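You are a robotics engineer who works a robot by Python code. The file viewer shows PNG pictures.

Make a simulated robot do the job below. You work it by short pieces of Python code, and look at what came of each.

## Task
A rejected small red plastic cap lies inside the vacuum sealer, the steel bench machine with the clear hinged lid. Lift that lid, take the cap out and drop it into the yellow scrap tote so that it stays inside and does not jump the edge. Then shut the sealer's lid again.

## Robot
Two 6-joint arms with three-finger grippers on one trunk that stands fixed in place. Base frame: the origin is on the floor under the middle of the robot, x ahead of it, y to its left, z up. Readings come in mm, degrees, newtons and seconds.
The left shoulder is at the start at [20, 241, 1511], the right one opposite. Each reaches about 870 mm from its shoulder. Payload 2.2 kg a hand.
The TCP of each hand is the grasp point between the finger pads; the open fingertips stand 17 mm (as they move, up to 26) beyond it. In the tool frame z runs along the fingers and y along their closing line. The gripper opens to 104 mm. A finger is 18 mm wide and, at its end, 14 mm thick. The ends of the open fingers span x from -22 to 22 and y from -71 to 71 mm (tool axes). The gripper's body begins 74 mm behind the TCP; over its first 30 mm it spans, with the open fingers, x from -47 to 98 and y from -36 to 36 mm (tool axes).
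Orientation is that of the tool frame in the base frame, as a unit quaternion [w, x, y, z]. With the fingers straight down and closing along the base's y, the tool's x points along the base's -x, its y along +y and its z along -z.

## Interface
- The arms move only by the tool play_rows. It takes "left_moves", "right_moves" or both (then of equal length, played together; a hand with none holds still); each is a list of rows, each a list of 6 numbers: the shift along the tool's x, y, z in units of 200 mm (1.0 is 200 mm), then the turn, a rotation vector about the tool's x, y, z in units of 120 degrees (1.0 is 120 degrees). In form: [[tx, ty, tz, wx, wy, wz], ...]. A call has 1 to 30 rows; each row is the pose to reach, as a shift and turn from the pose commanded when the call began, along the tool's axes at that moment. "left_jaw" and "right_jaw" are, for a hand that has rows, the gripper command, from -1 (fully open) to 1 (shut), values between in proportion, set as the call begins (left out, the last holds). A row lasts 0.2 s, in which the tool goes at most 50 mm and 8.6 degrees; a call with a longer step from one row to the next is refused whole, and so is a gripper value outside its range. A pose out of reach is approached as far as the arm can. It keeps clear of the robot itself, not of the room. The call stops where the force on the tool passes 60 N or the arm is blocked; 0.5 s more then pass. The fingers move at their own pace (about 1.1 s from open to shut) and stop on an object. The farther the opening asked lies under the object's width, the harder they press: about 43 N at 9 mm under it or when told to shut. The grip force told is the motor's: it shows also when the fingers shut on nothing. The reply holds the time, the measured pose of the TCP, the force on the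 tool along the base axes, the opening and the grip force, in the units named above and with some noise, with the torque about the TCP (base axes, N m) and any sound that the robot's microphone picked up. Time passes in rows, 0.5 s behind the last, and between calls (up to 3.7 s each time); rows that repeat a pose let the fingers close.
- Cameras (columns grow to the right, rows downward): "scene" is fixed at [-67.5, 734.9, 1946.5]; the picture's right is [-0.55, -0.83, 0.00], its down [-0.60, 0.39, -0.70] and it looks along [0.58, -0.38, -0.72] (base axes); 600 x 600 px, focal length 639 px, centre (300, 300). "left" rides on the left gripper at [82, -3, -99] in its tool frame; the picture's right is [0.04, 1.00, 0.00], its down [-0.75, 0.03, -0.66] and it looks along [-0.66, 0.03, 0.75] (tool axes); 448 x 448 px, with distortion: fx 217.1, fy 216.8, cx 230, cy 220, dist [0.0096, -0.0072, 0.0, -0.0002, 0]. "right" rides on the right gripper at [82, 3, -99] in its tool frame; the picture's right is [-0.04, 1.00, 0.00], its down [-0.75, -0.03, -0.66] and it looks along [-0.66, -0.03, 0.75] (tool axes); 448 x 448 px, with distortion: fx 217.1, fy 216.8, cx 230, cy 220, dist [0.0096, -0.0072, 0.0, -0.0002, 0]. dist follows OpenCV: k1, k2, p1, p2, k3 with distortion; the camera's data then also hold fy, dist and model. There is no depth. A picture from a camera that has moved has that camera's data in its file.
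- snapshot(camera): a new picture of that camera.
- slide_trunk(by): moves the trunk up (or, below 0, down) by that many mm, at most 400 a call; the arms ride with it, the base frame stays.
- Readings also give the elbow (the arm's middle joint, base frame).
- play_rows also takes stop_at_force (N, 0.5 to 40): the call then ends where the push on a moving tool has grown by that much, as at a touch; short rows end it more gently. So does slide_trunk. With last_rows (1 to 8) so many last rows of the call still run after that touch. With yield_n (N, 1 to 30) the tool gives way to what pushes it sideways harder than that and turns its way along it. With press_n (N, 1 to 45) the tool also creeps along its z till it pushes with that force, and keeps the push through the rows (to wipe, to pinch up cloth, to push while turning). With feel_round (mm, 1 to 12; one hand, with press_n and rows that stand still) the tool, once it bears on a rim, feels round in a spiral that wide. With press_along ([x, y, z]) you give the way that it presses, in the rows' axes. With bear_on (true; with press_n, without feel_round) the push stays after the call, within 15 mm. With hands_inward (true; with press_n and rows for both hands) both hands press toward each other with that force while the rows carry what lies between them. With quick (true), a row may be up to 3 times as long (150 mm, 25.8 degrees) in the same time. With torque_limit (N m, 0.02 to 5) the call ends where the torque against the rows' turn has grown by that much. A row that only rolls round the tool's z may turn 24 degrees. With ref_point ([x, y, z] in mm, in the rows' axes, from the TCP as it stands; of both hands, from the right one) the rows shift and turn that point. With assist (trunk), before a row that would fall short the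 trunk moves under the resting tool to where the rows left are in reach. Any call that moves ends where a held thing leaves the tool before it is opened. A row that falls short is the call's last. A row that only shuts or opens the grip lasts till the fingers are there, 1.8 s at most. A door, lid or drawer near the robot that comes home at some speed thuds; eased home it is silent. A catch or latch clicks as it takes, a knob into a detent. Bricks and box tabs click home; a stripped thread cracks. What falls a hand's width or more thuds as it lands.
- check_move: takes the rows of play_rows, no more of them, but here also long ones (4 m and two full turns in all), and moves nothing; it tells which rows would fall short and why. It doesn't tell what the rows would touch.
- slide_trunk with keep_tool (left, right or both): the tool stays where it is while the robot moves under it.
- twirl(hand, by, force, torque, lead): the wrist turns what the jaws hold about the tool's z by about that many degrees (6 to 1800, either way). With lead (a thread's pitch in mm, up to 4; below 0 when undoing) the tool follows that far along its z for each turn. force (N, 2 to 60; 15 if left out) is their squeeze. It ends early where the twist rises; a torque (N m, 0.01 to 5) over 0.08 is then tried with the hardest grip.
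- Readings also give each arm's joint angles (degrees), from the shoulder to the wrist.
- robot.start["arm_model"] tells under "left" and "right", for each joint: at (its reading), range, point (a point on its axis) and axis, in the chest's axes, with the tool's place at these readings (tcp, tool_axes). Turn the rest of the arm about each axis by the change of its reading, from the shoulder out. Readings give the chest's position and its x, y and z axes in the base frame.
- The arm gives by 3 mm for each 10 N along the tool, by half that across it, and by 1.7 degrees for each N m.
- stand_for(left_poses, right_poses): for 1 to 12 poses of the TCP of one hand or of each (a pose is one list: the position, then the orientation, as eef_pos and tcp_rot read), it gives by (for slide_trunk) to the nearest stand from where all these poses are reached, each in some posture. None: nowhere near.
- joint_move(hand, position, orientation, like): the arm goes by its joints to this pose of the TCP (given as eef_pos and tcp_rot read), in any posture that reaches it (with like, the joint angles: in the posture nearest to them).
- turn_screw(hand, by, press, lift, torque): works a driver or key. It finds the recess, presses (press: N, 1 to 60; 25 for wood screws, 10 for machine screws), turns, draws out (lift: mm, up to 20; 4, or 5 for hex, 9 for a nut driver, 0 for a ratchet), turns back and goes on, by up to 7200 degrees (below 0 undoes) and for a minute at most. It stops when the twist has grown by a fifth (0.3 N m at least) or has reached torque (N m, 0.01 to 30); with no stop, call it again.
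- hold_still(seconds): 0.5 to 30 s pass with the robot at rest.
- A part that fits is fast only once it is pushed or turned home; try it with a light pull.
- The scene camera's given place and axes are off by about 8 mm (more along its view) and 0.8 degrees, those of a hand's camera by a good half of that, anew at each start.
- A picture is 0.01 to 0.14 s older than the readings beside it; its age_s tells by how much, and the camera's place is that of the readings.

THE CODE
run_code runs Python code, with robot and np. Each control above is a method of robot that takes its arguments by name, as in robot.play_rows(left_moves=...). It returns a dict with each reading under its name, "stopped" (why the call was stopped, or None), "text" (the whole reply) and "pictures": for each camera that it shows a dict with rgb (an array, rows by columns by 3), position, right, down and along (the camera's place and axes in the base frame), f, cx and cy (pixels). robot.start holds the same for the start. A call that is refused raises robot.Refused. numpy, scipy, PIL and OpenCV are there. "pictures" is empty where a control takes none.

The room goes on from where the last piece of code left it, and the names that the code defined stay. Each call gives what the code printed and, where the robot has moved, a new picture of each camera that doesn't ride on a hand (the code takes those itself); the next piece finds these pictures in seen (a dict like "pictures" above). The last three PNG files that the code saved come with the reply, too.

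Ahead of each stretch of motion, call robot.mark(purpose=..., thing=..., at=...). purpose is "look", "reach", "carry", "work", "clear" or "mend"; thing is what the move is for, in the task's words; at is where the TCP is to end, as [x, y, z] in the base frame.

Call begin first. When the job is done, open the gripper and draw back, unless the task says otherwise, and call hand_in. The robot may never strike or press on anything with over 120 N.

Request:
begin()

```text
The code runs in /workdir/runs/start0.
time_s: 0.0
left_eef_pos: [281.5, 430.5, 1610.0]
left_tcp_rot: [0.0, 0.0, 1.0, 0.0]
left_ft_force: [-0.8, 0.4, 0.1]
left_wrist_torque: [0.06, 0.02, 0.02]
left_width: 104.2
left_finger_force: 0.0
left_joint angles: [17.8, 138.8, 0.0, 105.4, 141.0, -96.0, 10.1]
left_elbow: [-30.7, 465.2, 1767.7]
right_eef_pos: [515.2, -241.0, 1116.9]
right_tcp_rot: [0.001, 0.0, 1.0, -0.001]
right_ft_force: [0.4, -0.2, 0.6]
right_wrist_torque: [-0.02, 0.0, 0.01]
right_width: 104.0
right_finger_force: 0.0
right_joint angles: [29.2, 0.0, 0.0, 85.3, 0.0, -114.4, 0.0]
right_elbow: [215.1, -242.4, 1227.2]
trunk travel left (down, up): [-703.0, 39.0]
chest position: [-0.6, 0.4, 1512.0]
chest axes: [[1.0, 0.0, -0.0007], [0.0, 1.0, -0.0001], [0.0007, 0.0001, 1.0]]
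at 0 s; pictures: scene
```

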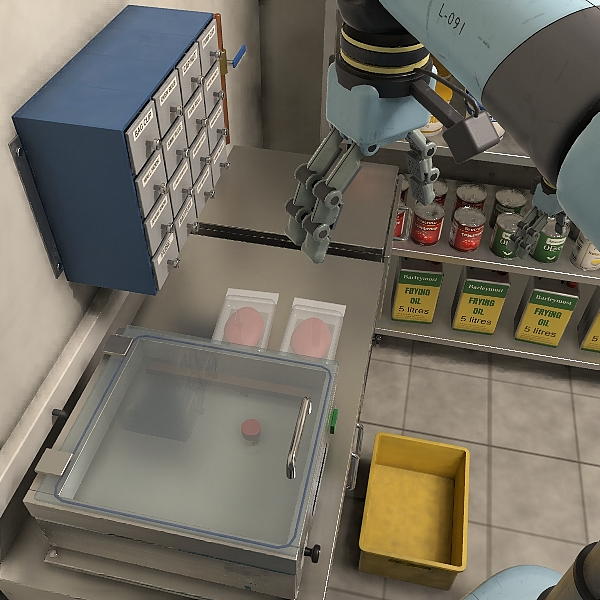

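```python
from PIL import Image
import json
s=robot.start
print({k:v for k,v in s.items() if k not in('pictures','text')})
for c in ['left','right','scene']:
    r=robot.snapshot(camera=c)
    p=r['pictures'][c]
    print(c,{k:v for k,v in p.items() if k!='rgb'})
    im=Image.fromarray(p['rgb']); im=im.resize((im.width*2,im.height*2),Image.LANCZOS); im.save(c+'0.png')
    globals()['p0_'+c]=p
```

```text
{'stopped': None, 'time_s': 0.0, 'left_eef_pos': [281.5, 430.5, 1610.0], 'left_tcp_rot': [0.0, 0.0, 1.0, 0.0], 'left_ft_force': [-0.8, 0.4, 0.1], 'left_wrist_torque': [0.06, 0.02, 0.02], 'left_width': 104.2, 'left_finger_force': 0.0, 'left_joint angles': [17.8, 138.8, 0.0, 105.4, 141.0, -96.0, 10.1], 'left_elbow': [-30.7, 465.2, 1767.7], 'right_eef_pos': [515.2, -241.0, 1116.9], 'right_tcp_rot': [0.001, 0.0, 1.0, -0.001], 'right_ft_force': [0.4, -0.2, 0.6], 'right_wrist_torque': [-0.02, 0.0, 0.01], 'right_width': 104.0, 'right_finger_force': 0.0, 'right_joint angles': [29.2, 0.0, 0.0, 85.3, 0.0, -114.4, 0.0], 'right_elbow': [215.1, -242.4, 1227.2], 'trunk travel left (down, up)': [-703.0, 39.0], 'chest position': [-0.6, 0.4, 1512.0], 'chest axes': [[1.0, 0.0, -0.0007], [0.0, 1.0, -0.0001], [0.0007, 0.0001, 1.0]], 'arm_model': {'left': {'at': [17.84, 138.85, 0.0, 105.37, 140.97, -96.01, 10.13], 'range': [[-66.0, 170.0], [-23.0, 147.0], [0.0, 0.0], [2.0, 144.0], [-164.0, 164.0], [-115.0, 115.0], [-172.0, 172.0]], 'point': [[19.6, 170.0, 0.3], [19.6, 241.0, 0.3], [-4.2, 308.7, 74.1], [-30.7, 466.8, 255.6], [69.5, 468.4, 289.8], [280.4, 430.8, 312.6], [280.4, 430.8, 257.6]], 'axis': [[0.0, -1.0, -0.0001], [0.9518, 0.0, 0.3066], [0.0, 0.0, 0.0], [0.2017, 0.7531, -0.6263], [-0.979, 0.1745, -0.1056], [-0.1754, -0.9845, 0.0], [-0.0009, 0.0001, 1.0]], 'slides': [False, False, False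, False, False, False, False], 'tcp': [280.5, 430.8, 100.4], 'tool_axes': [[-1.0, -0.0005, -0.0009], [-0.0005, 1.0, -0.0001], [0.0009, -0.0001, -1.0]]}, 'right': {'at': [29.17, 0.0, 0.0, 85.27, 0.0, -114.41, 0.0], 'range': [[-66.0, 170.0], [-23.0, 147.0], [0.0, 0.0], [2.0, 144.0], [-164.0, 164.0], [-115.0, 115.0], [-172.0, 172.0]], 'point': [[19.6, -170.4, 0.2], [19.6, -241.4, 0.2], [69.8, -241.4, -89.7], [213.5, -241.4, -284.6], [318.4, -241.4, -270.3], [514.5, -241.4, -181.1], [514.5, -241.4, -236.1]], 'axis': [[0.0, -1.0, -0.0001], [-0.873, 0.0001, -0.4877], [0.0, 0.0, 0.0], [0.0, -1.0, -0.0001], [0.9103, -0.0001, 0.4139], [0.0, -1.0, -0.0001], [0.0007, 0.0001, -1.0]], 'slides': [False, False, False, False, False, False, False], 'tcp': [514.6, -241.3, -393.3], 'tool_axes': [[-1.0, 0.0, -0.0007], [0.0, 1.0, 0.0001], [0.0007, 0.0001, -1.0]]}}}
left {'position': array([ 198.2,  425.5, 1708.4]), 'right': array([-4.050e-02,  9.992e-01, -4.000e-04]), 'down': array([0.7527, 0.0308, 0.6575]), 'along': array([ 0.6571,  0.0263, -0.7534]), 'f': 217.1, 'cx': 230.0, 'cy': 220.0, 'fy': 216.8, 'dist': array([ 0.0096, -0.0072,  0.    , -0.0002,  0.    ]), 'model': 'radial', 'age_s': 0.021}
right {'position': array([ 433. , -237.7, 1215.1]), 'right': array([ 0.0391,  0.9992, -0.0014]), 'down': array([ 0.7542, -0.0285,  0.656 ]), 'along': array([ 0.6554, -0.0266, -0.7548]), 'f': 217.1, 'cx': 230.0, 'cy': 220.0, 'fy': 216.8, 'dist': array([ 0.0096, -0.0072,  0.    , -0.0002,  0.    ]), 'model': 'radial', 'age_s': 0.022}
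scene {'position': array([ -67.5,  734.9, 1946.5]), 'right': array([-0.5503, -0.835 ,  0.    ]), 'down': array([-0.598 ,  0.3941, -0.698 ]), 'along': array([ 0.5828, -0.3841, -0.7161]), 'f': 638.9, 'cx': 300.0, 'cy': 300.0, 'age_s': 0.034}
at 0 s; pictures: left0.png, right0.png, scene0.png
```

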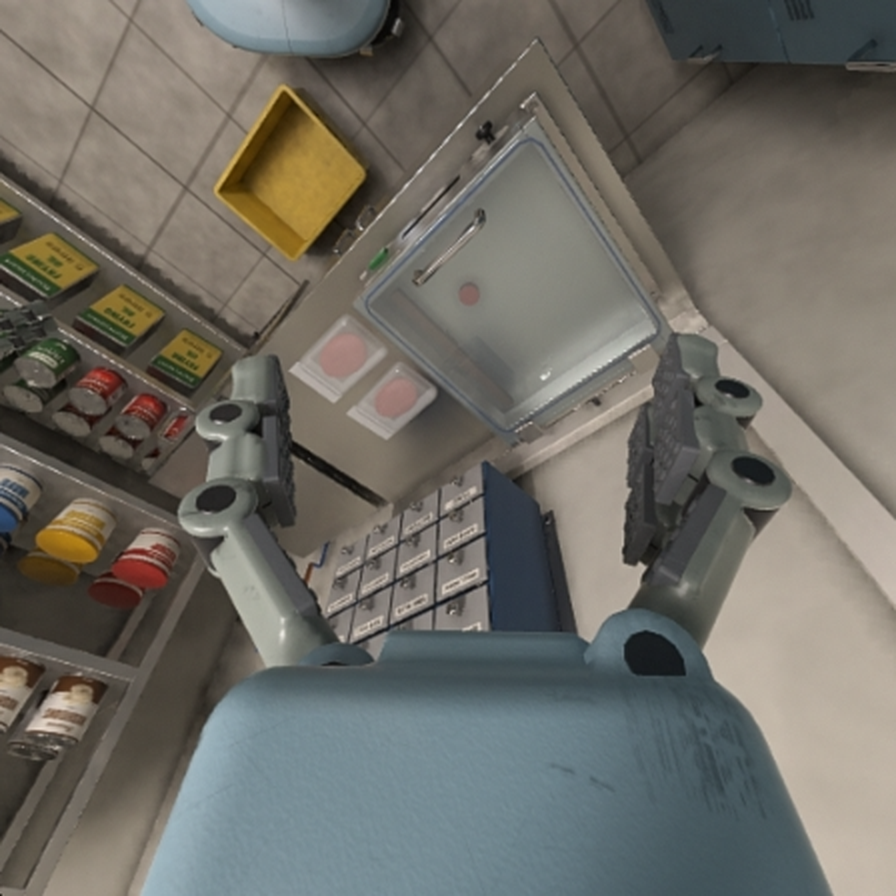

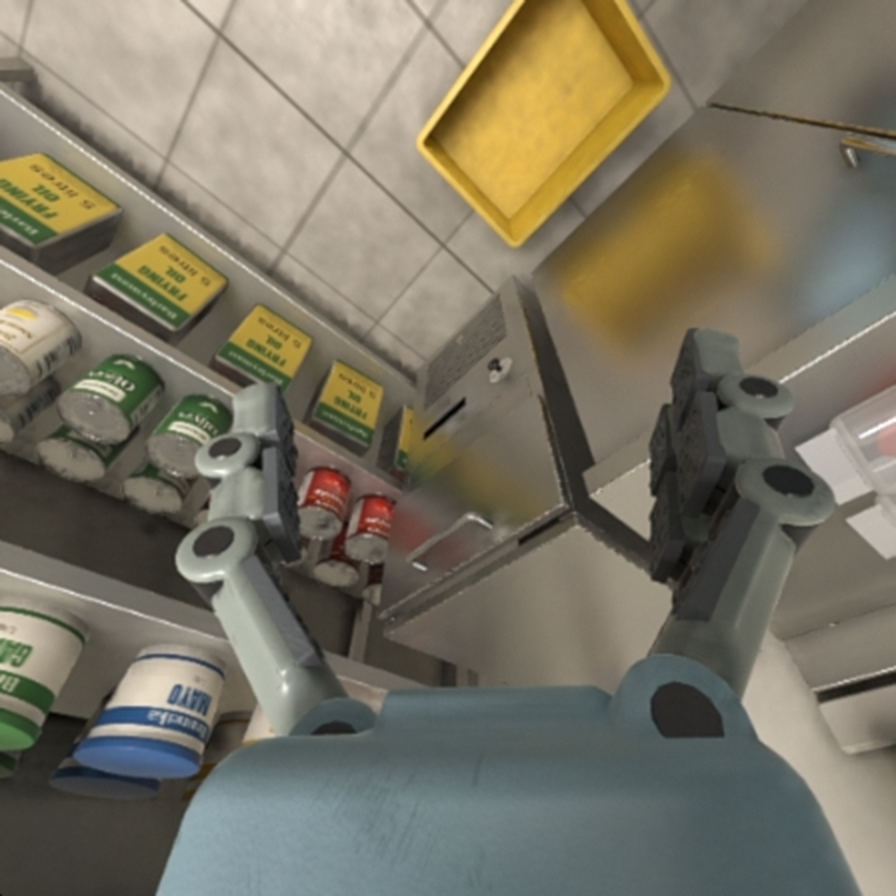

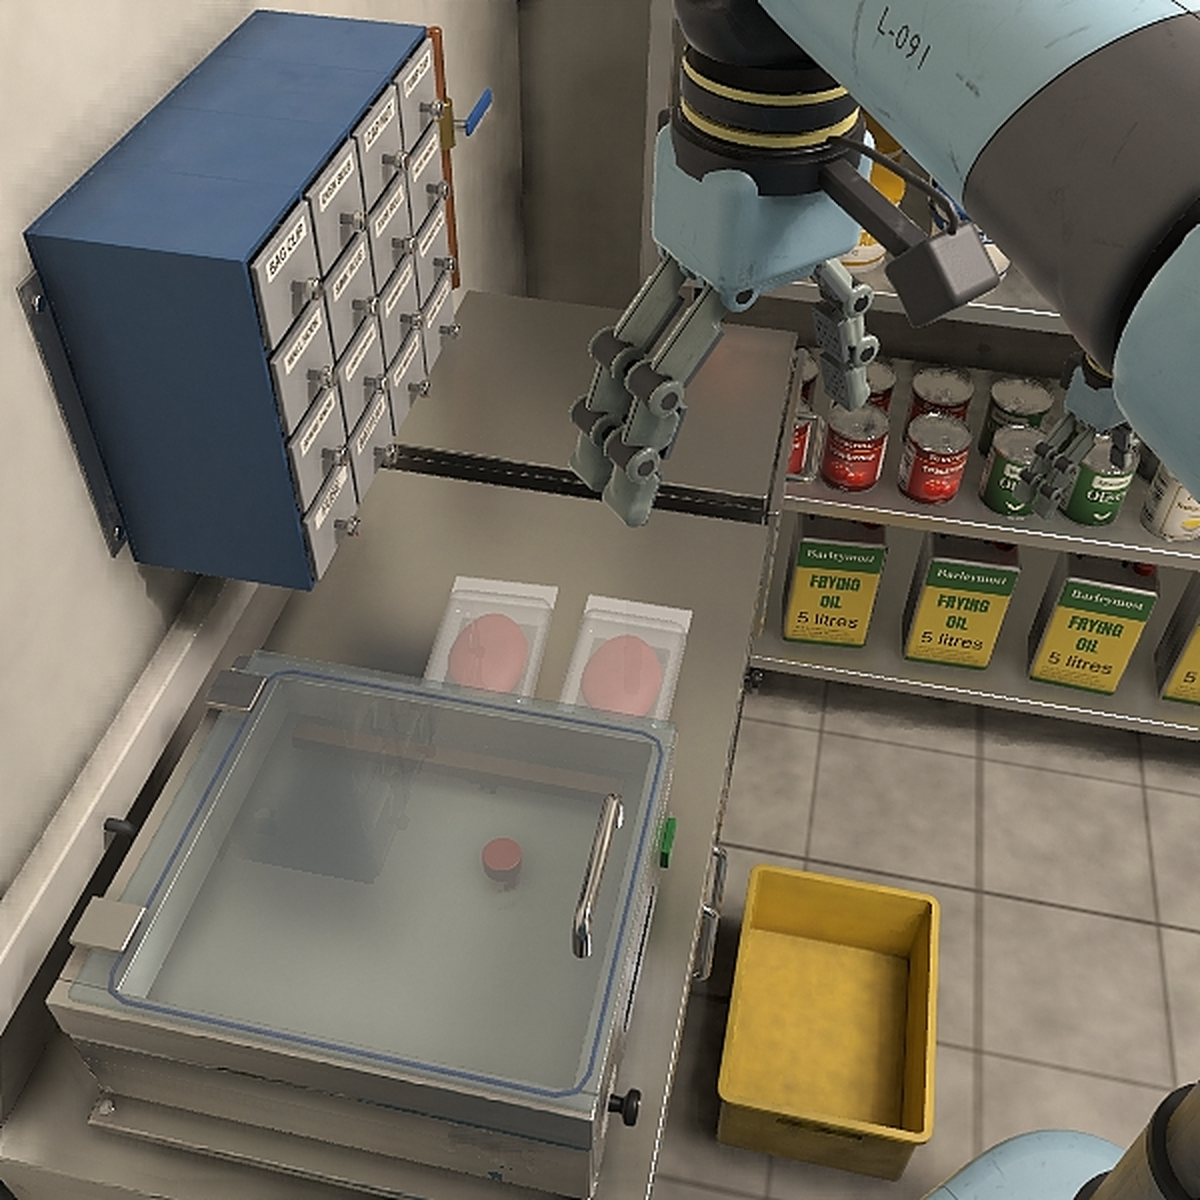

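```python
import cv2
from scipy.spatial.transform import Rotation as Rot
from PIL import ImageDraw
def crop(p,box,sc,name,grid=20,pts=None):
    im=Image.fromarray(p['rgb']).crop(box); im=im.resize((im.width*sc,im.height*sc),Image.BICUBIC)
    d=ImageDraw.Draw(im)
    if grid:
        for x in range((box[0]//grid+1)*grid,box[2],grid):
            X=(x-box[0]+.5)*sc; d.line([(X,0),(X,8)],fill=(255,255,0)); d.text((X+2,8),str(x),fill=(255,255,0))
        for y in range((box[1]//grid+1)*grid,box[3],grid):
            Y=(y-box[1]+.5)*sc; d.line([(0,Y),(8,Y)],fill=(255,255,0)); d.text((10,Y-4),str(y),fill=(255,255,0))
        for x in range((box[0]//grid+1)*grid,box[2],grid):
            for y in range((box[1]//grid+1)*grid,box[3],grid):
                X=(x-box[0]+.5)*sc;Y=(y-box[1]+.5)*sc; d.ellipse([X-1,Y-1,X+1,Y+1],fill=(255,255,0))
    if pts is not None:
        for u,v in pts:
            X=(u-box[0]+.5)*sc;Y=(v-box[1]+.5)*sc; d.ellipse([X-3,Y-3,X+3,Y+3],outline=(255,0,255))
    im.save(name)
def ray(p,u,v):
    x=(u-p['cx'])/p['f']; y=(v-p['cy'])/p.get('fy',p['f'])
    if 'dist' in p:
        K=np.array([[p['f'],0,p['cx']],[0,p['fy'],p['cy']],[0,0,1.]])
        x,y=cv2.undistortPoints(np.array([[[u,v]]],float),K,np.array(p['dist']))[0,0]
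    d=np.array(p['along'])+x*np.array(p['right'])+y*np.array(p['down'])
    return np.array(p['position'],float),d/np.linalg.norm(d)
def proj(p,P):
    q=np.array(P,float)-p['position']; x=q@p['right']/(q@p['along']); y=q@p['down']/(q@p['along'])
    if 'dist' in p:
        k1,k2,p1,p2,k3=p['dist']; r2=x*x+y*y; f=1+k1*r2+k2*r2*r2
        x,y=x*f+2*p1*x*y+p2*(r2+2*x*x),y*f+p1*(r2+2*y*y)+2*p2*x*y
    return np.array([p['cx']+p['f']*x,p['cy']+p.get('fy',p['f'])*y])
def tri(*obs):
    A=np.zeros((3,3));b=np.zeros(3);R=[]
    for p,u,v in obs:
        o,d=ray(p,u,v);M=np.eye(3)-np.outer(d,d);A+=M;b+=M@o;R.append((o,M))
    P=np.linalg.solve(A,b)
    return P.round(1),[round(float(np.linalg.norm(M@(P-o))),1) for o,M in R]
def onz(p,u,v,z):
    o,d=ray(p,u,v);return (o+d*(z-o[2])/d[2]).round(1)
crop(p0_scene,(200,330,380,600),5,'a.png')
crop(p0_scene,(0,300,200,600),4,'b.png')
crop(p0_left,(160,30,360,240),6,'c.png')
```

```text
at 0 s; pictures: a.png, b.png, c.png
```

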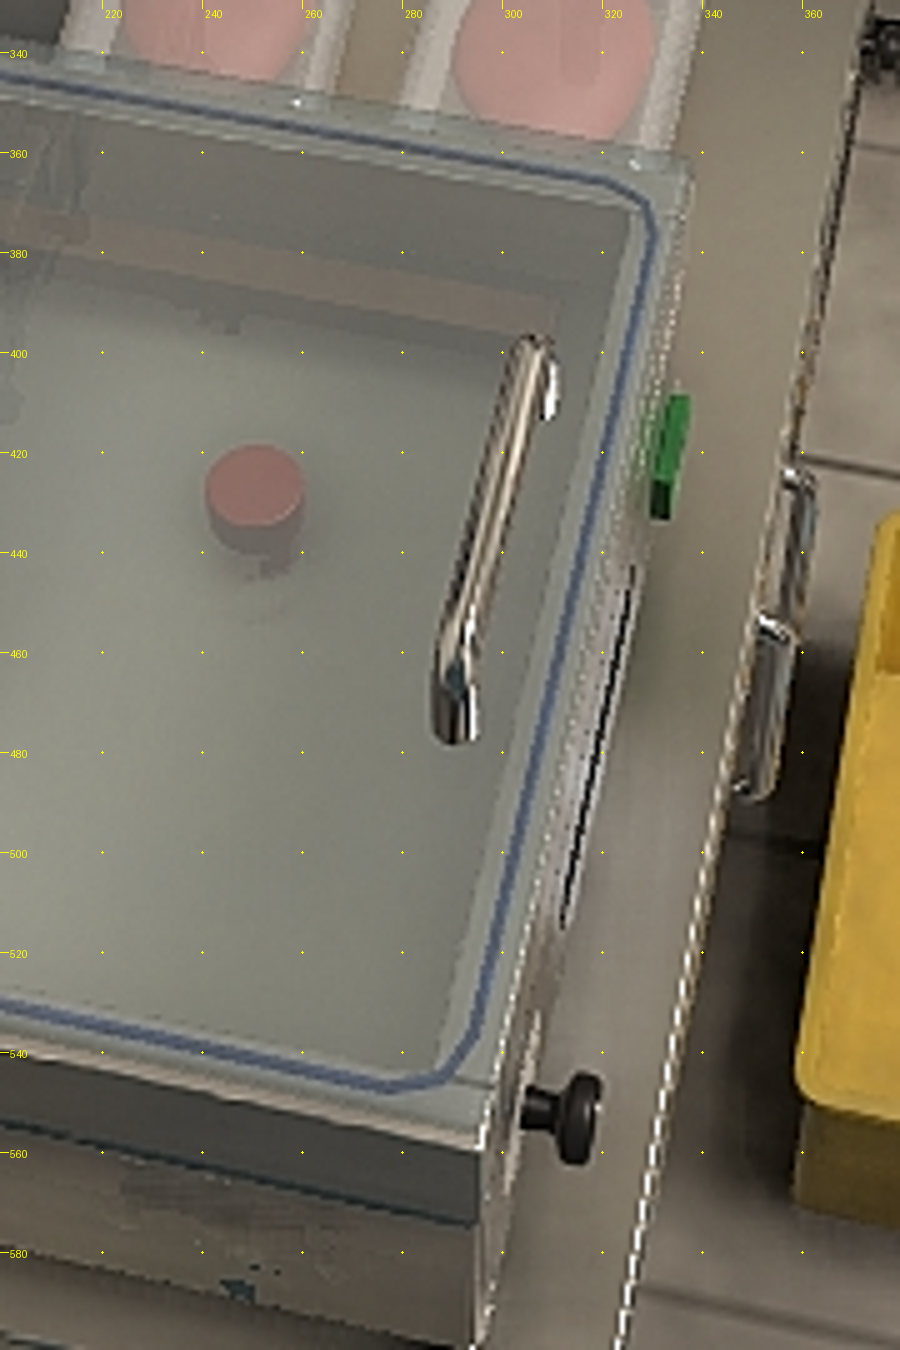

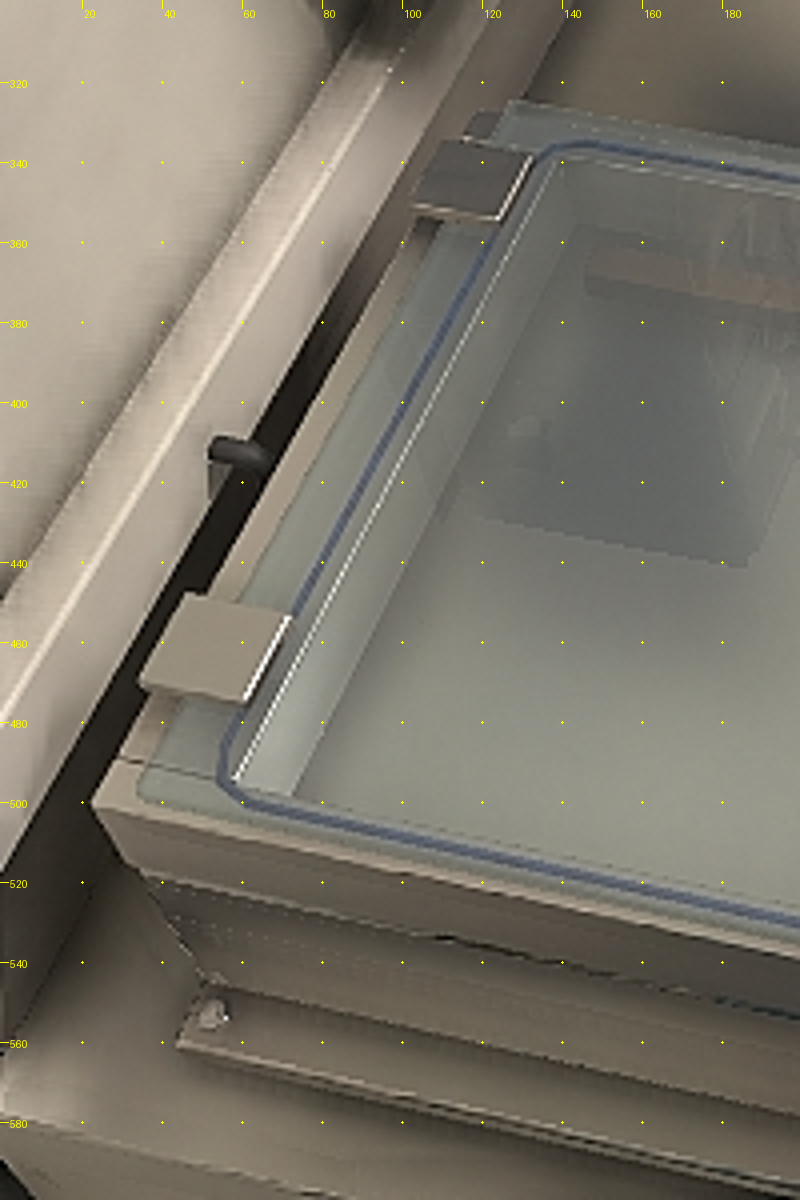

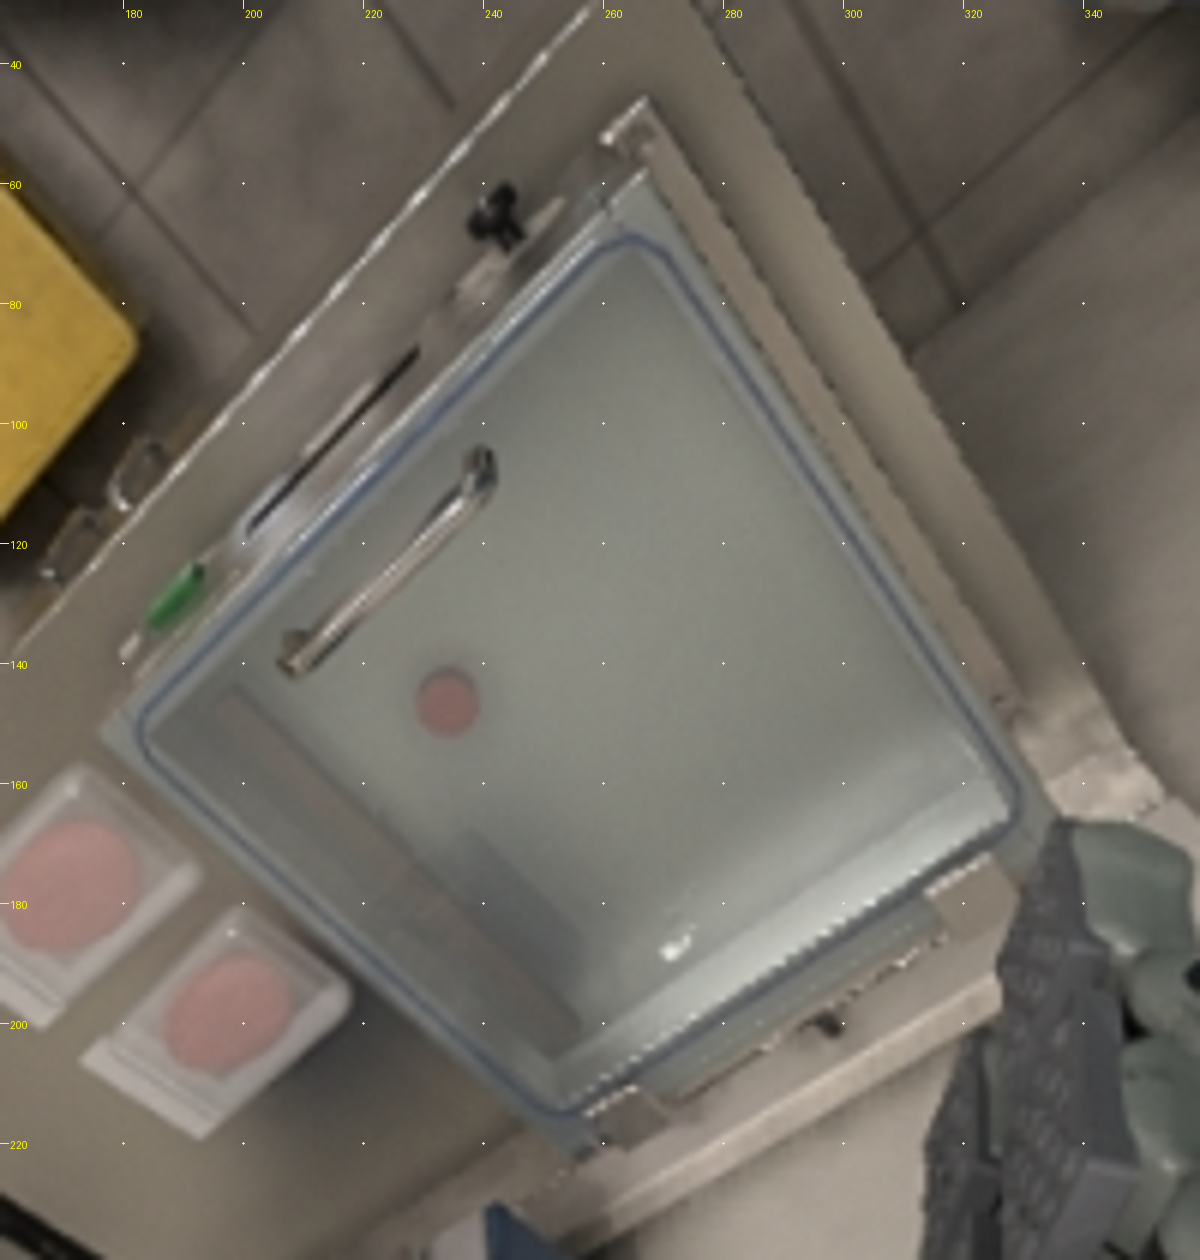

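```python
S,L,Rr=p0_scene,p0_left,p0_right
pairs={
'cap':((250.5,426.5),(234,146.8)),
'knob':((315.5,553),(241.3,64.3)),
'green':((334,417),(188.3,129.3)),
'lidFR':((338,361),(176.5,151.5)),
'lidFL':((296,558),(267,58.5)),
'gFR':((327.5,369),(183,151.5)),
'gFL':((289,544.5),(265,69)),
'gBR':((137,337),(252.5,214.8)),
'gBL':((56,495),(329,164.5)),
'hingeR_fr':((132,338.5),(257,215.3)),
'hingeR_fl':((124,354),(265.5,210.3)),
'hingeL_fr':((72,453.5),(313.5,178.5)),
'hingeL_fl':((60.5,474.5),(324,172)),
'hR':((306,400),(208.5,140)),
'hL':((291,460),(239,112)),
'hLfoot':((290.5,475),(239.7,106)),
'hRfoot':((307,411),(209.5,136.5)),
'meat1':((244.5,327),(197.5,198)),
'meat2':((310.5,338),(171,177)),
}
for k,(a,b) in pairs.items(): print(k,tri((S,*a),(L,*b)))
crop(S,(340,420,490,600),6,'a.png')
crop(L,(90,20,210,150),7,'b.png')
crop(Rr,(190,0,350,140),6,'c.png')
```

```text
cap (array([512. , 454.4, 960.7]), [5.4, 5.4])
knob (array([280.7, 467.1, 891.8]), [6.5, 6.5])
green (array([480.6, 287.8, 895. ]), [5.9, 5.9])
lidFR (array([ 510.6,  264. , 1020.6]), [5.3, 5.3])
lidFL (array([ 253.1,  525.9, 1008.2]), [4.3, 4.3])
gFR (array([519.3, 280.9, 999.2]), [5.3, 5.3])
gFL (array([ 275.6,  523.8, 1008.7]), [4.2, 4.2])
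gBR (array([796.7, 547.3, 990.3]), [4.6, 4.6])
gBL (array([ 543.6,  788.8, 1007. ]), [5.4, 5.4])
hingeR_fr (array([ 776.7,  561.9, 1015.5]), [3.7, 3.7])
hingeR_fl (array([ 741. ,  591. , 1024.9]), [3.5, 3.5])
hingeL_fr (array([ 590.7,  742.6, 1023.8]), [4.5, 4.5])
hingeL_fl (array([ 562.2,  770.6, 1026.3]), [4.6, 4.6])
hR (array([ 458.6,  371.5, 1042.5]), [4.2, 4.2])
hL (array([ 371.5,  459. , 1053.1]), [3.2, 3.2])
hLfoot (array([ 365.9,  462.5, 1017.2]), [4.6, 4.6])
hRfoot (array([ 457.3,  371.7, 1012.7]), [2.6, 2.6])
meat1 (array([836.7, 290.6, 824.8]), [5.3, 5.3])
meat2 (array([728.6, 174.5, 816.3]), [6.4, 6.4])
at 0 s; pictures: a.png, b.png, c.png
```

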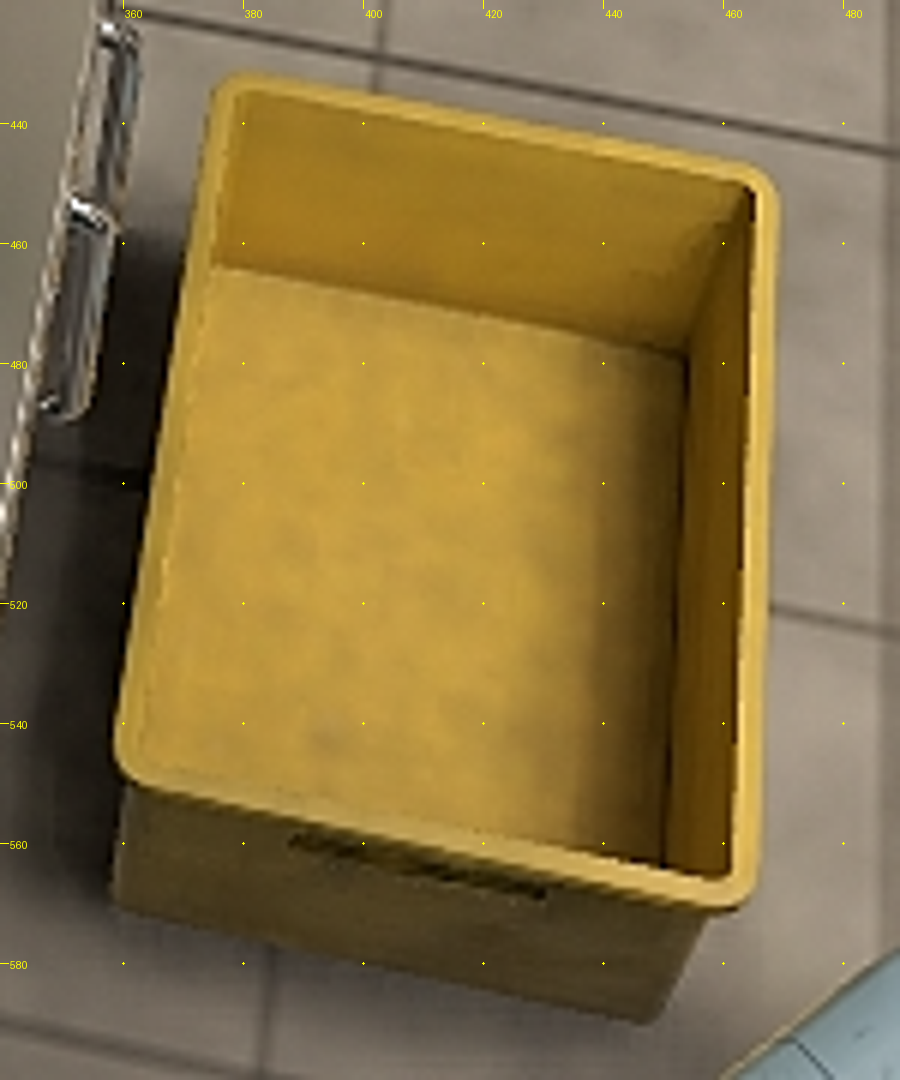

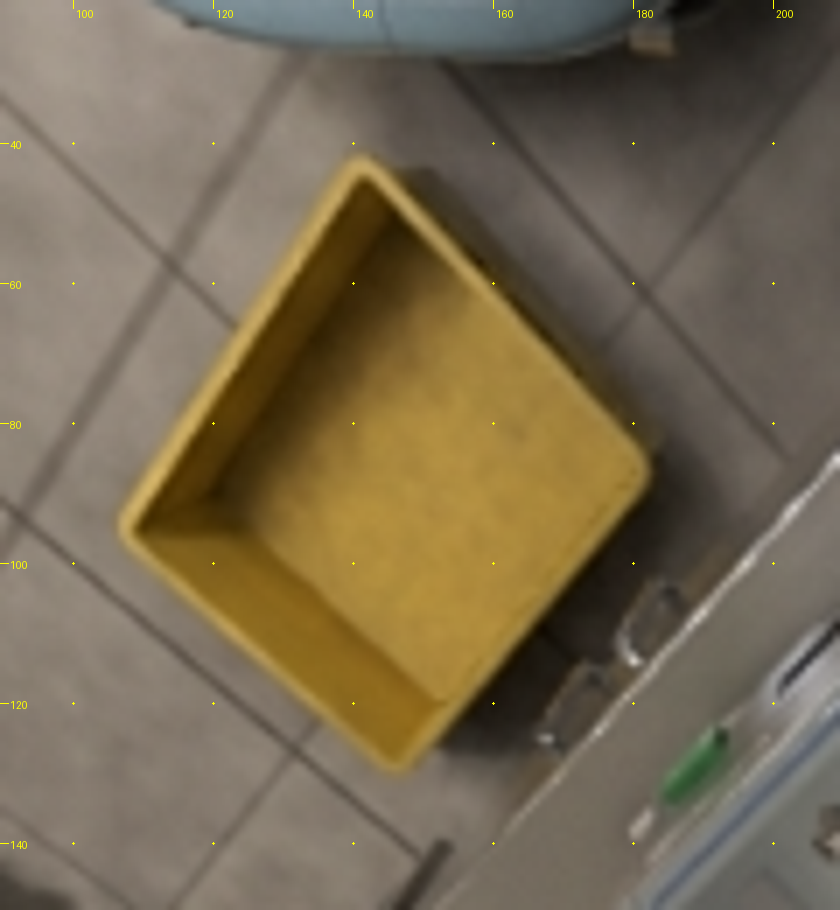

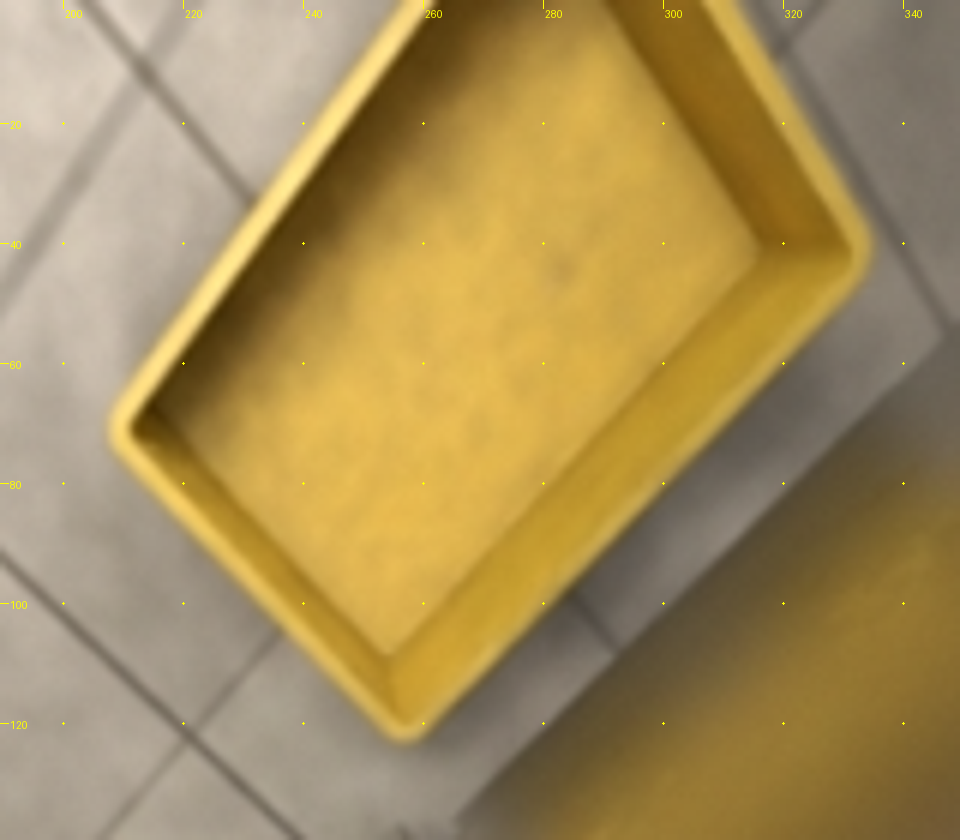

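```python
tp={
't1':((S,376.5,433.5),(L,146,128.5),(Rr,257,121.5)),
't2':((S,467,449.5),(L,107.5,95),(Rr,209.5,71)),
't3':((S,463.5,568.5),(L,141.2,43.2)),
't4':((S,360.8,547),(L,181.5,86.5),(Rr,333,40.5)),
}
for k,o in tp.items(): print(k,tri(*o), tri(*o[1:]) if len(o)>2 else '')
crop(S,(0,0,260,320),4,'a.png')
crop(L,(130,210,300,330),6,'b.png')
crop(S,(340,320,600,600),4,'c.png')
```

```text
t1 (array([ 753.7, -126.7,  132.3]), [15.8, 20.4, 6.8]) (array([ 738.3, -129.5,  173.2]), [9.3, 9.3])
t2 (array([ 549.6, -331.6,  129.9]), [11.2, 15.3, 5.7]) (array([ 543.2, -327.7,  165.1]), [7.6, 7.6])
t3 (array([285. , -89.2,  44.9]), [11.7, 11.7]) 
t4 (array([477.1, 149.9, 139.8]), [14.9, 16.0, 2.6]) (array([471.8, 140.1, 170.3]), [2.5, 2.5])
at 0 s; pictures: a.png, b.png, c.png
```

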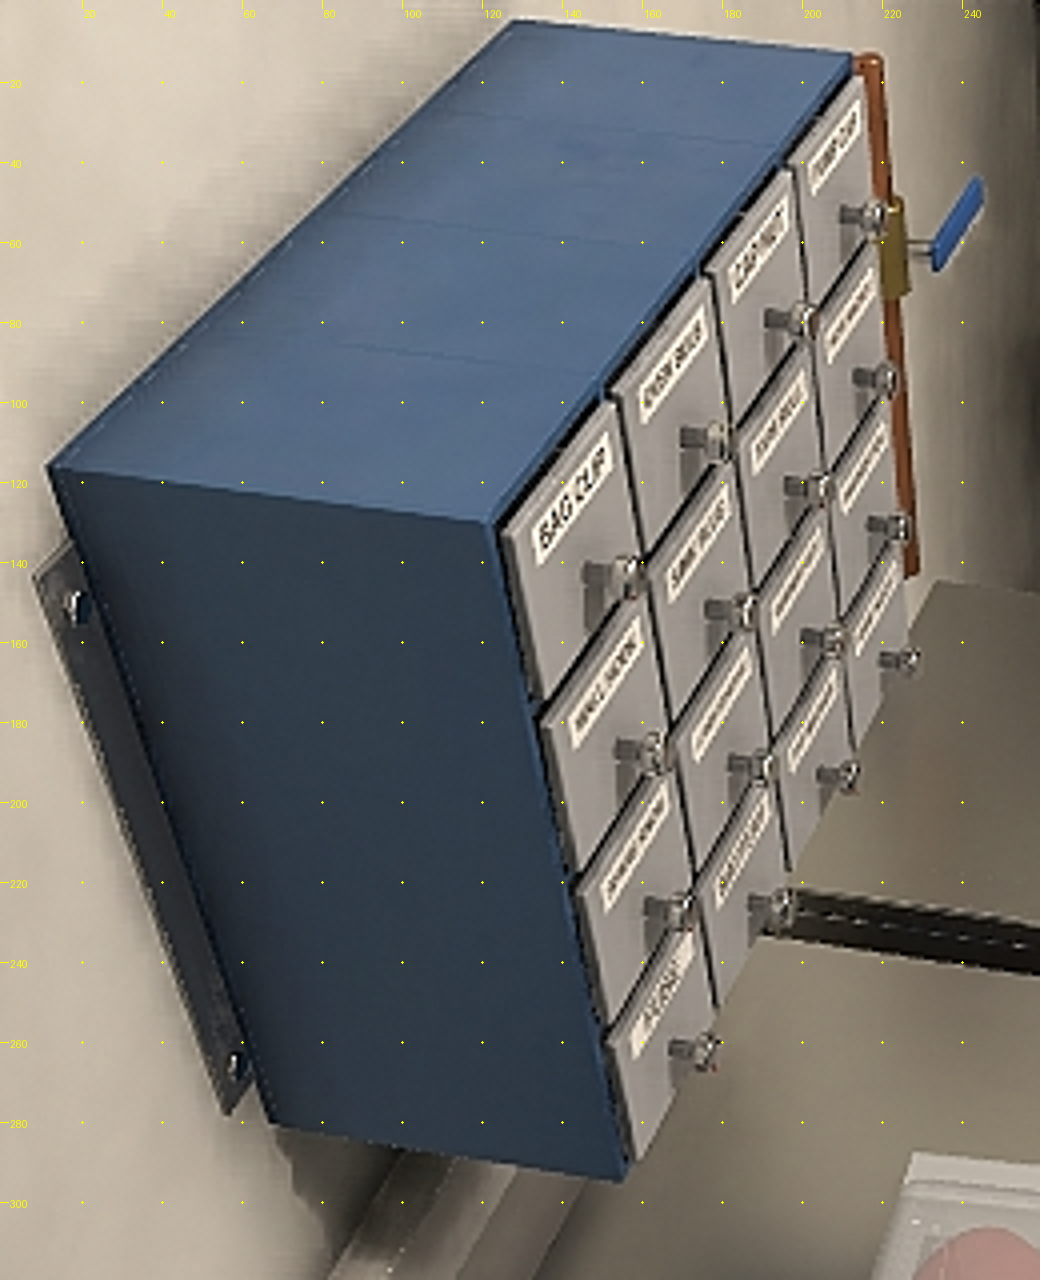

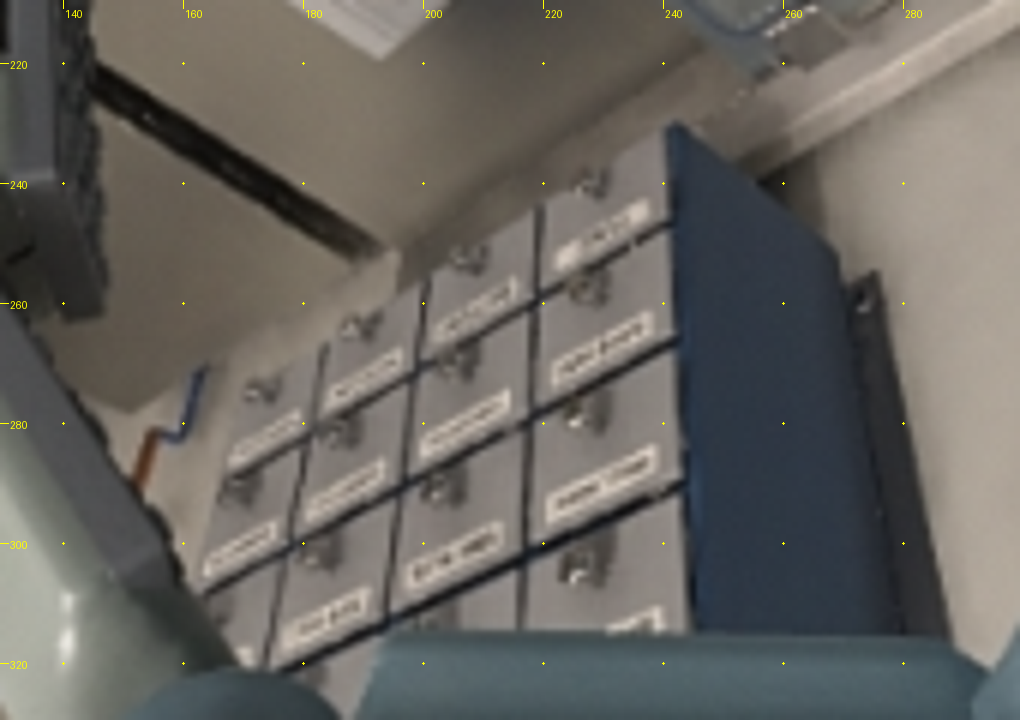

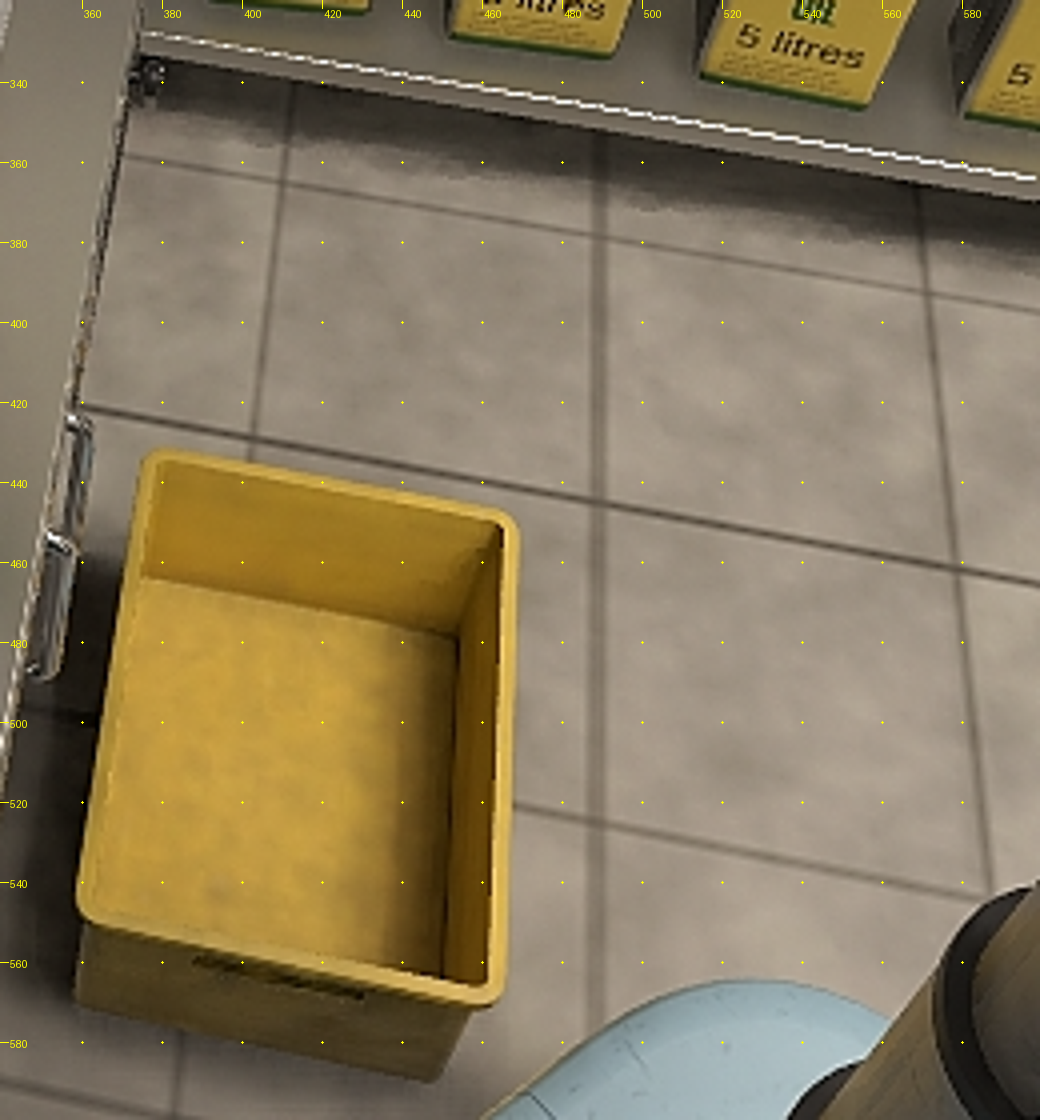

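```python
fl={'A':(410.5,365),'B':(489,378.5),'C':(571.5,392.5),'D':(402.5,429),'E':(489,445),'F':(579,461.5),'G':(488.5,525.5),'H':(384,598)}
FP={k:onz(S,*v,0) for k,v in fl.items()}
for k,P in FP.items(): print(k,P,proj(L,P).round(1),proj(Rr,P).round(1))
crop(L,(20,20,220,180),6,'a.png',pts=[proj(L,P) for P in FP.values()])
crop(Rr,(70,0,270,180),6,'b.png',pts=[proj(Rr,P) for P in FP.values()])
```

```text
A [ 987.9 -472.9    0. ] [116.5 152.1] [194.3 157.3]
B [ 773.7 -679.6    0. ] [ 79.9 123.7] [149.4 120.5]
C [ 557.5 -889.4    0. ] [36.  89.7] [91.8 73.5]
D [ 781.4 -261.     0. ] [136.6 127.2] [228.5 118.9]
E [ 565.3 -470.8    0. ] [98.3 93.6] [181.2  71.3]
F [ 349.8 -680.7    0. ] [52.1 53.2] [119.5   9.6]
G [ 355.9 -258.8    0. ] [120.6  57.5] [224.3   5.8]
H [365.1 155.5   0. ] [186.7  62.6] [328.7   3.7]
at 0 s; pictures: a.png, b.png
```

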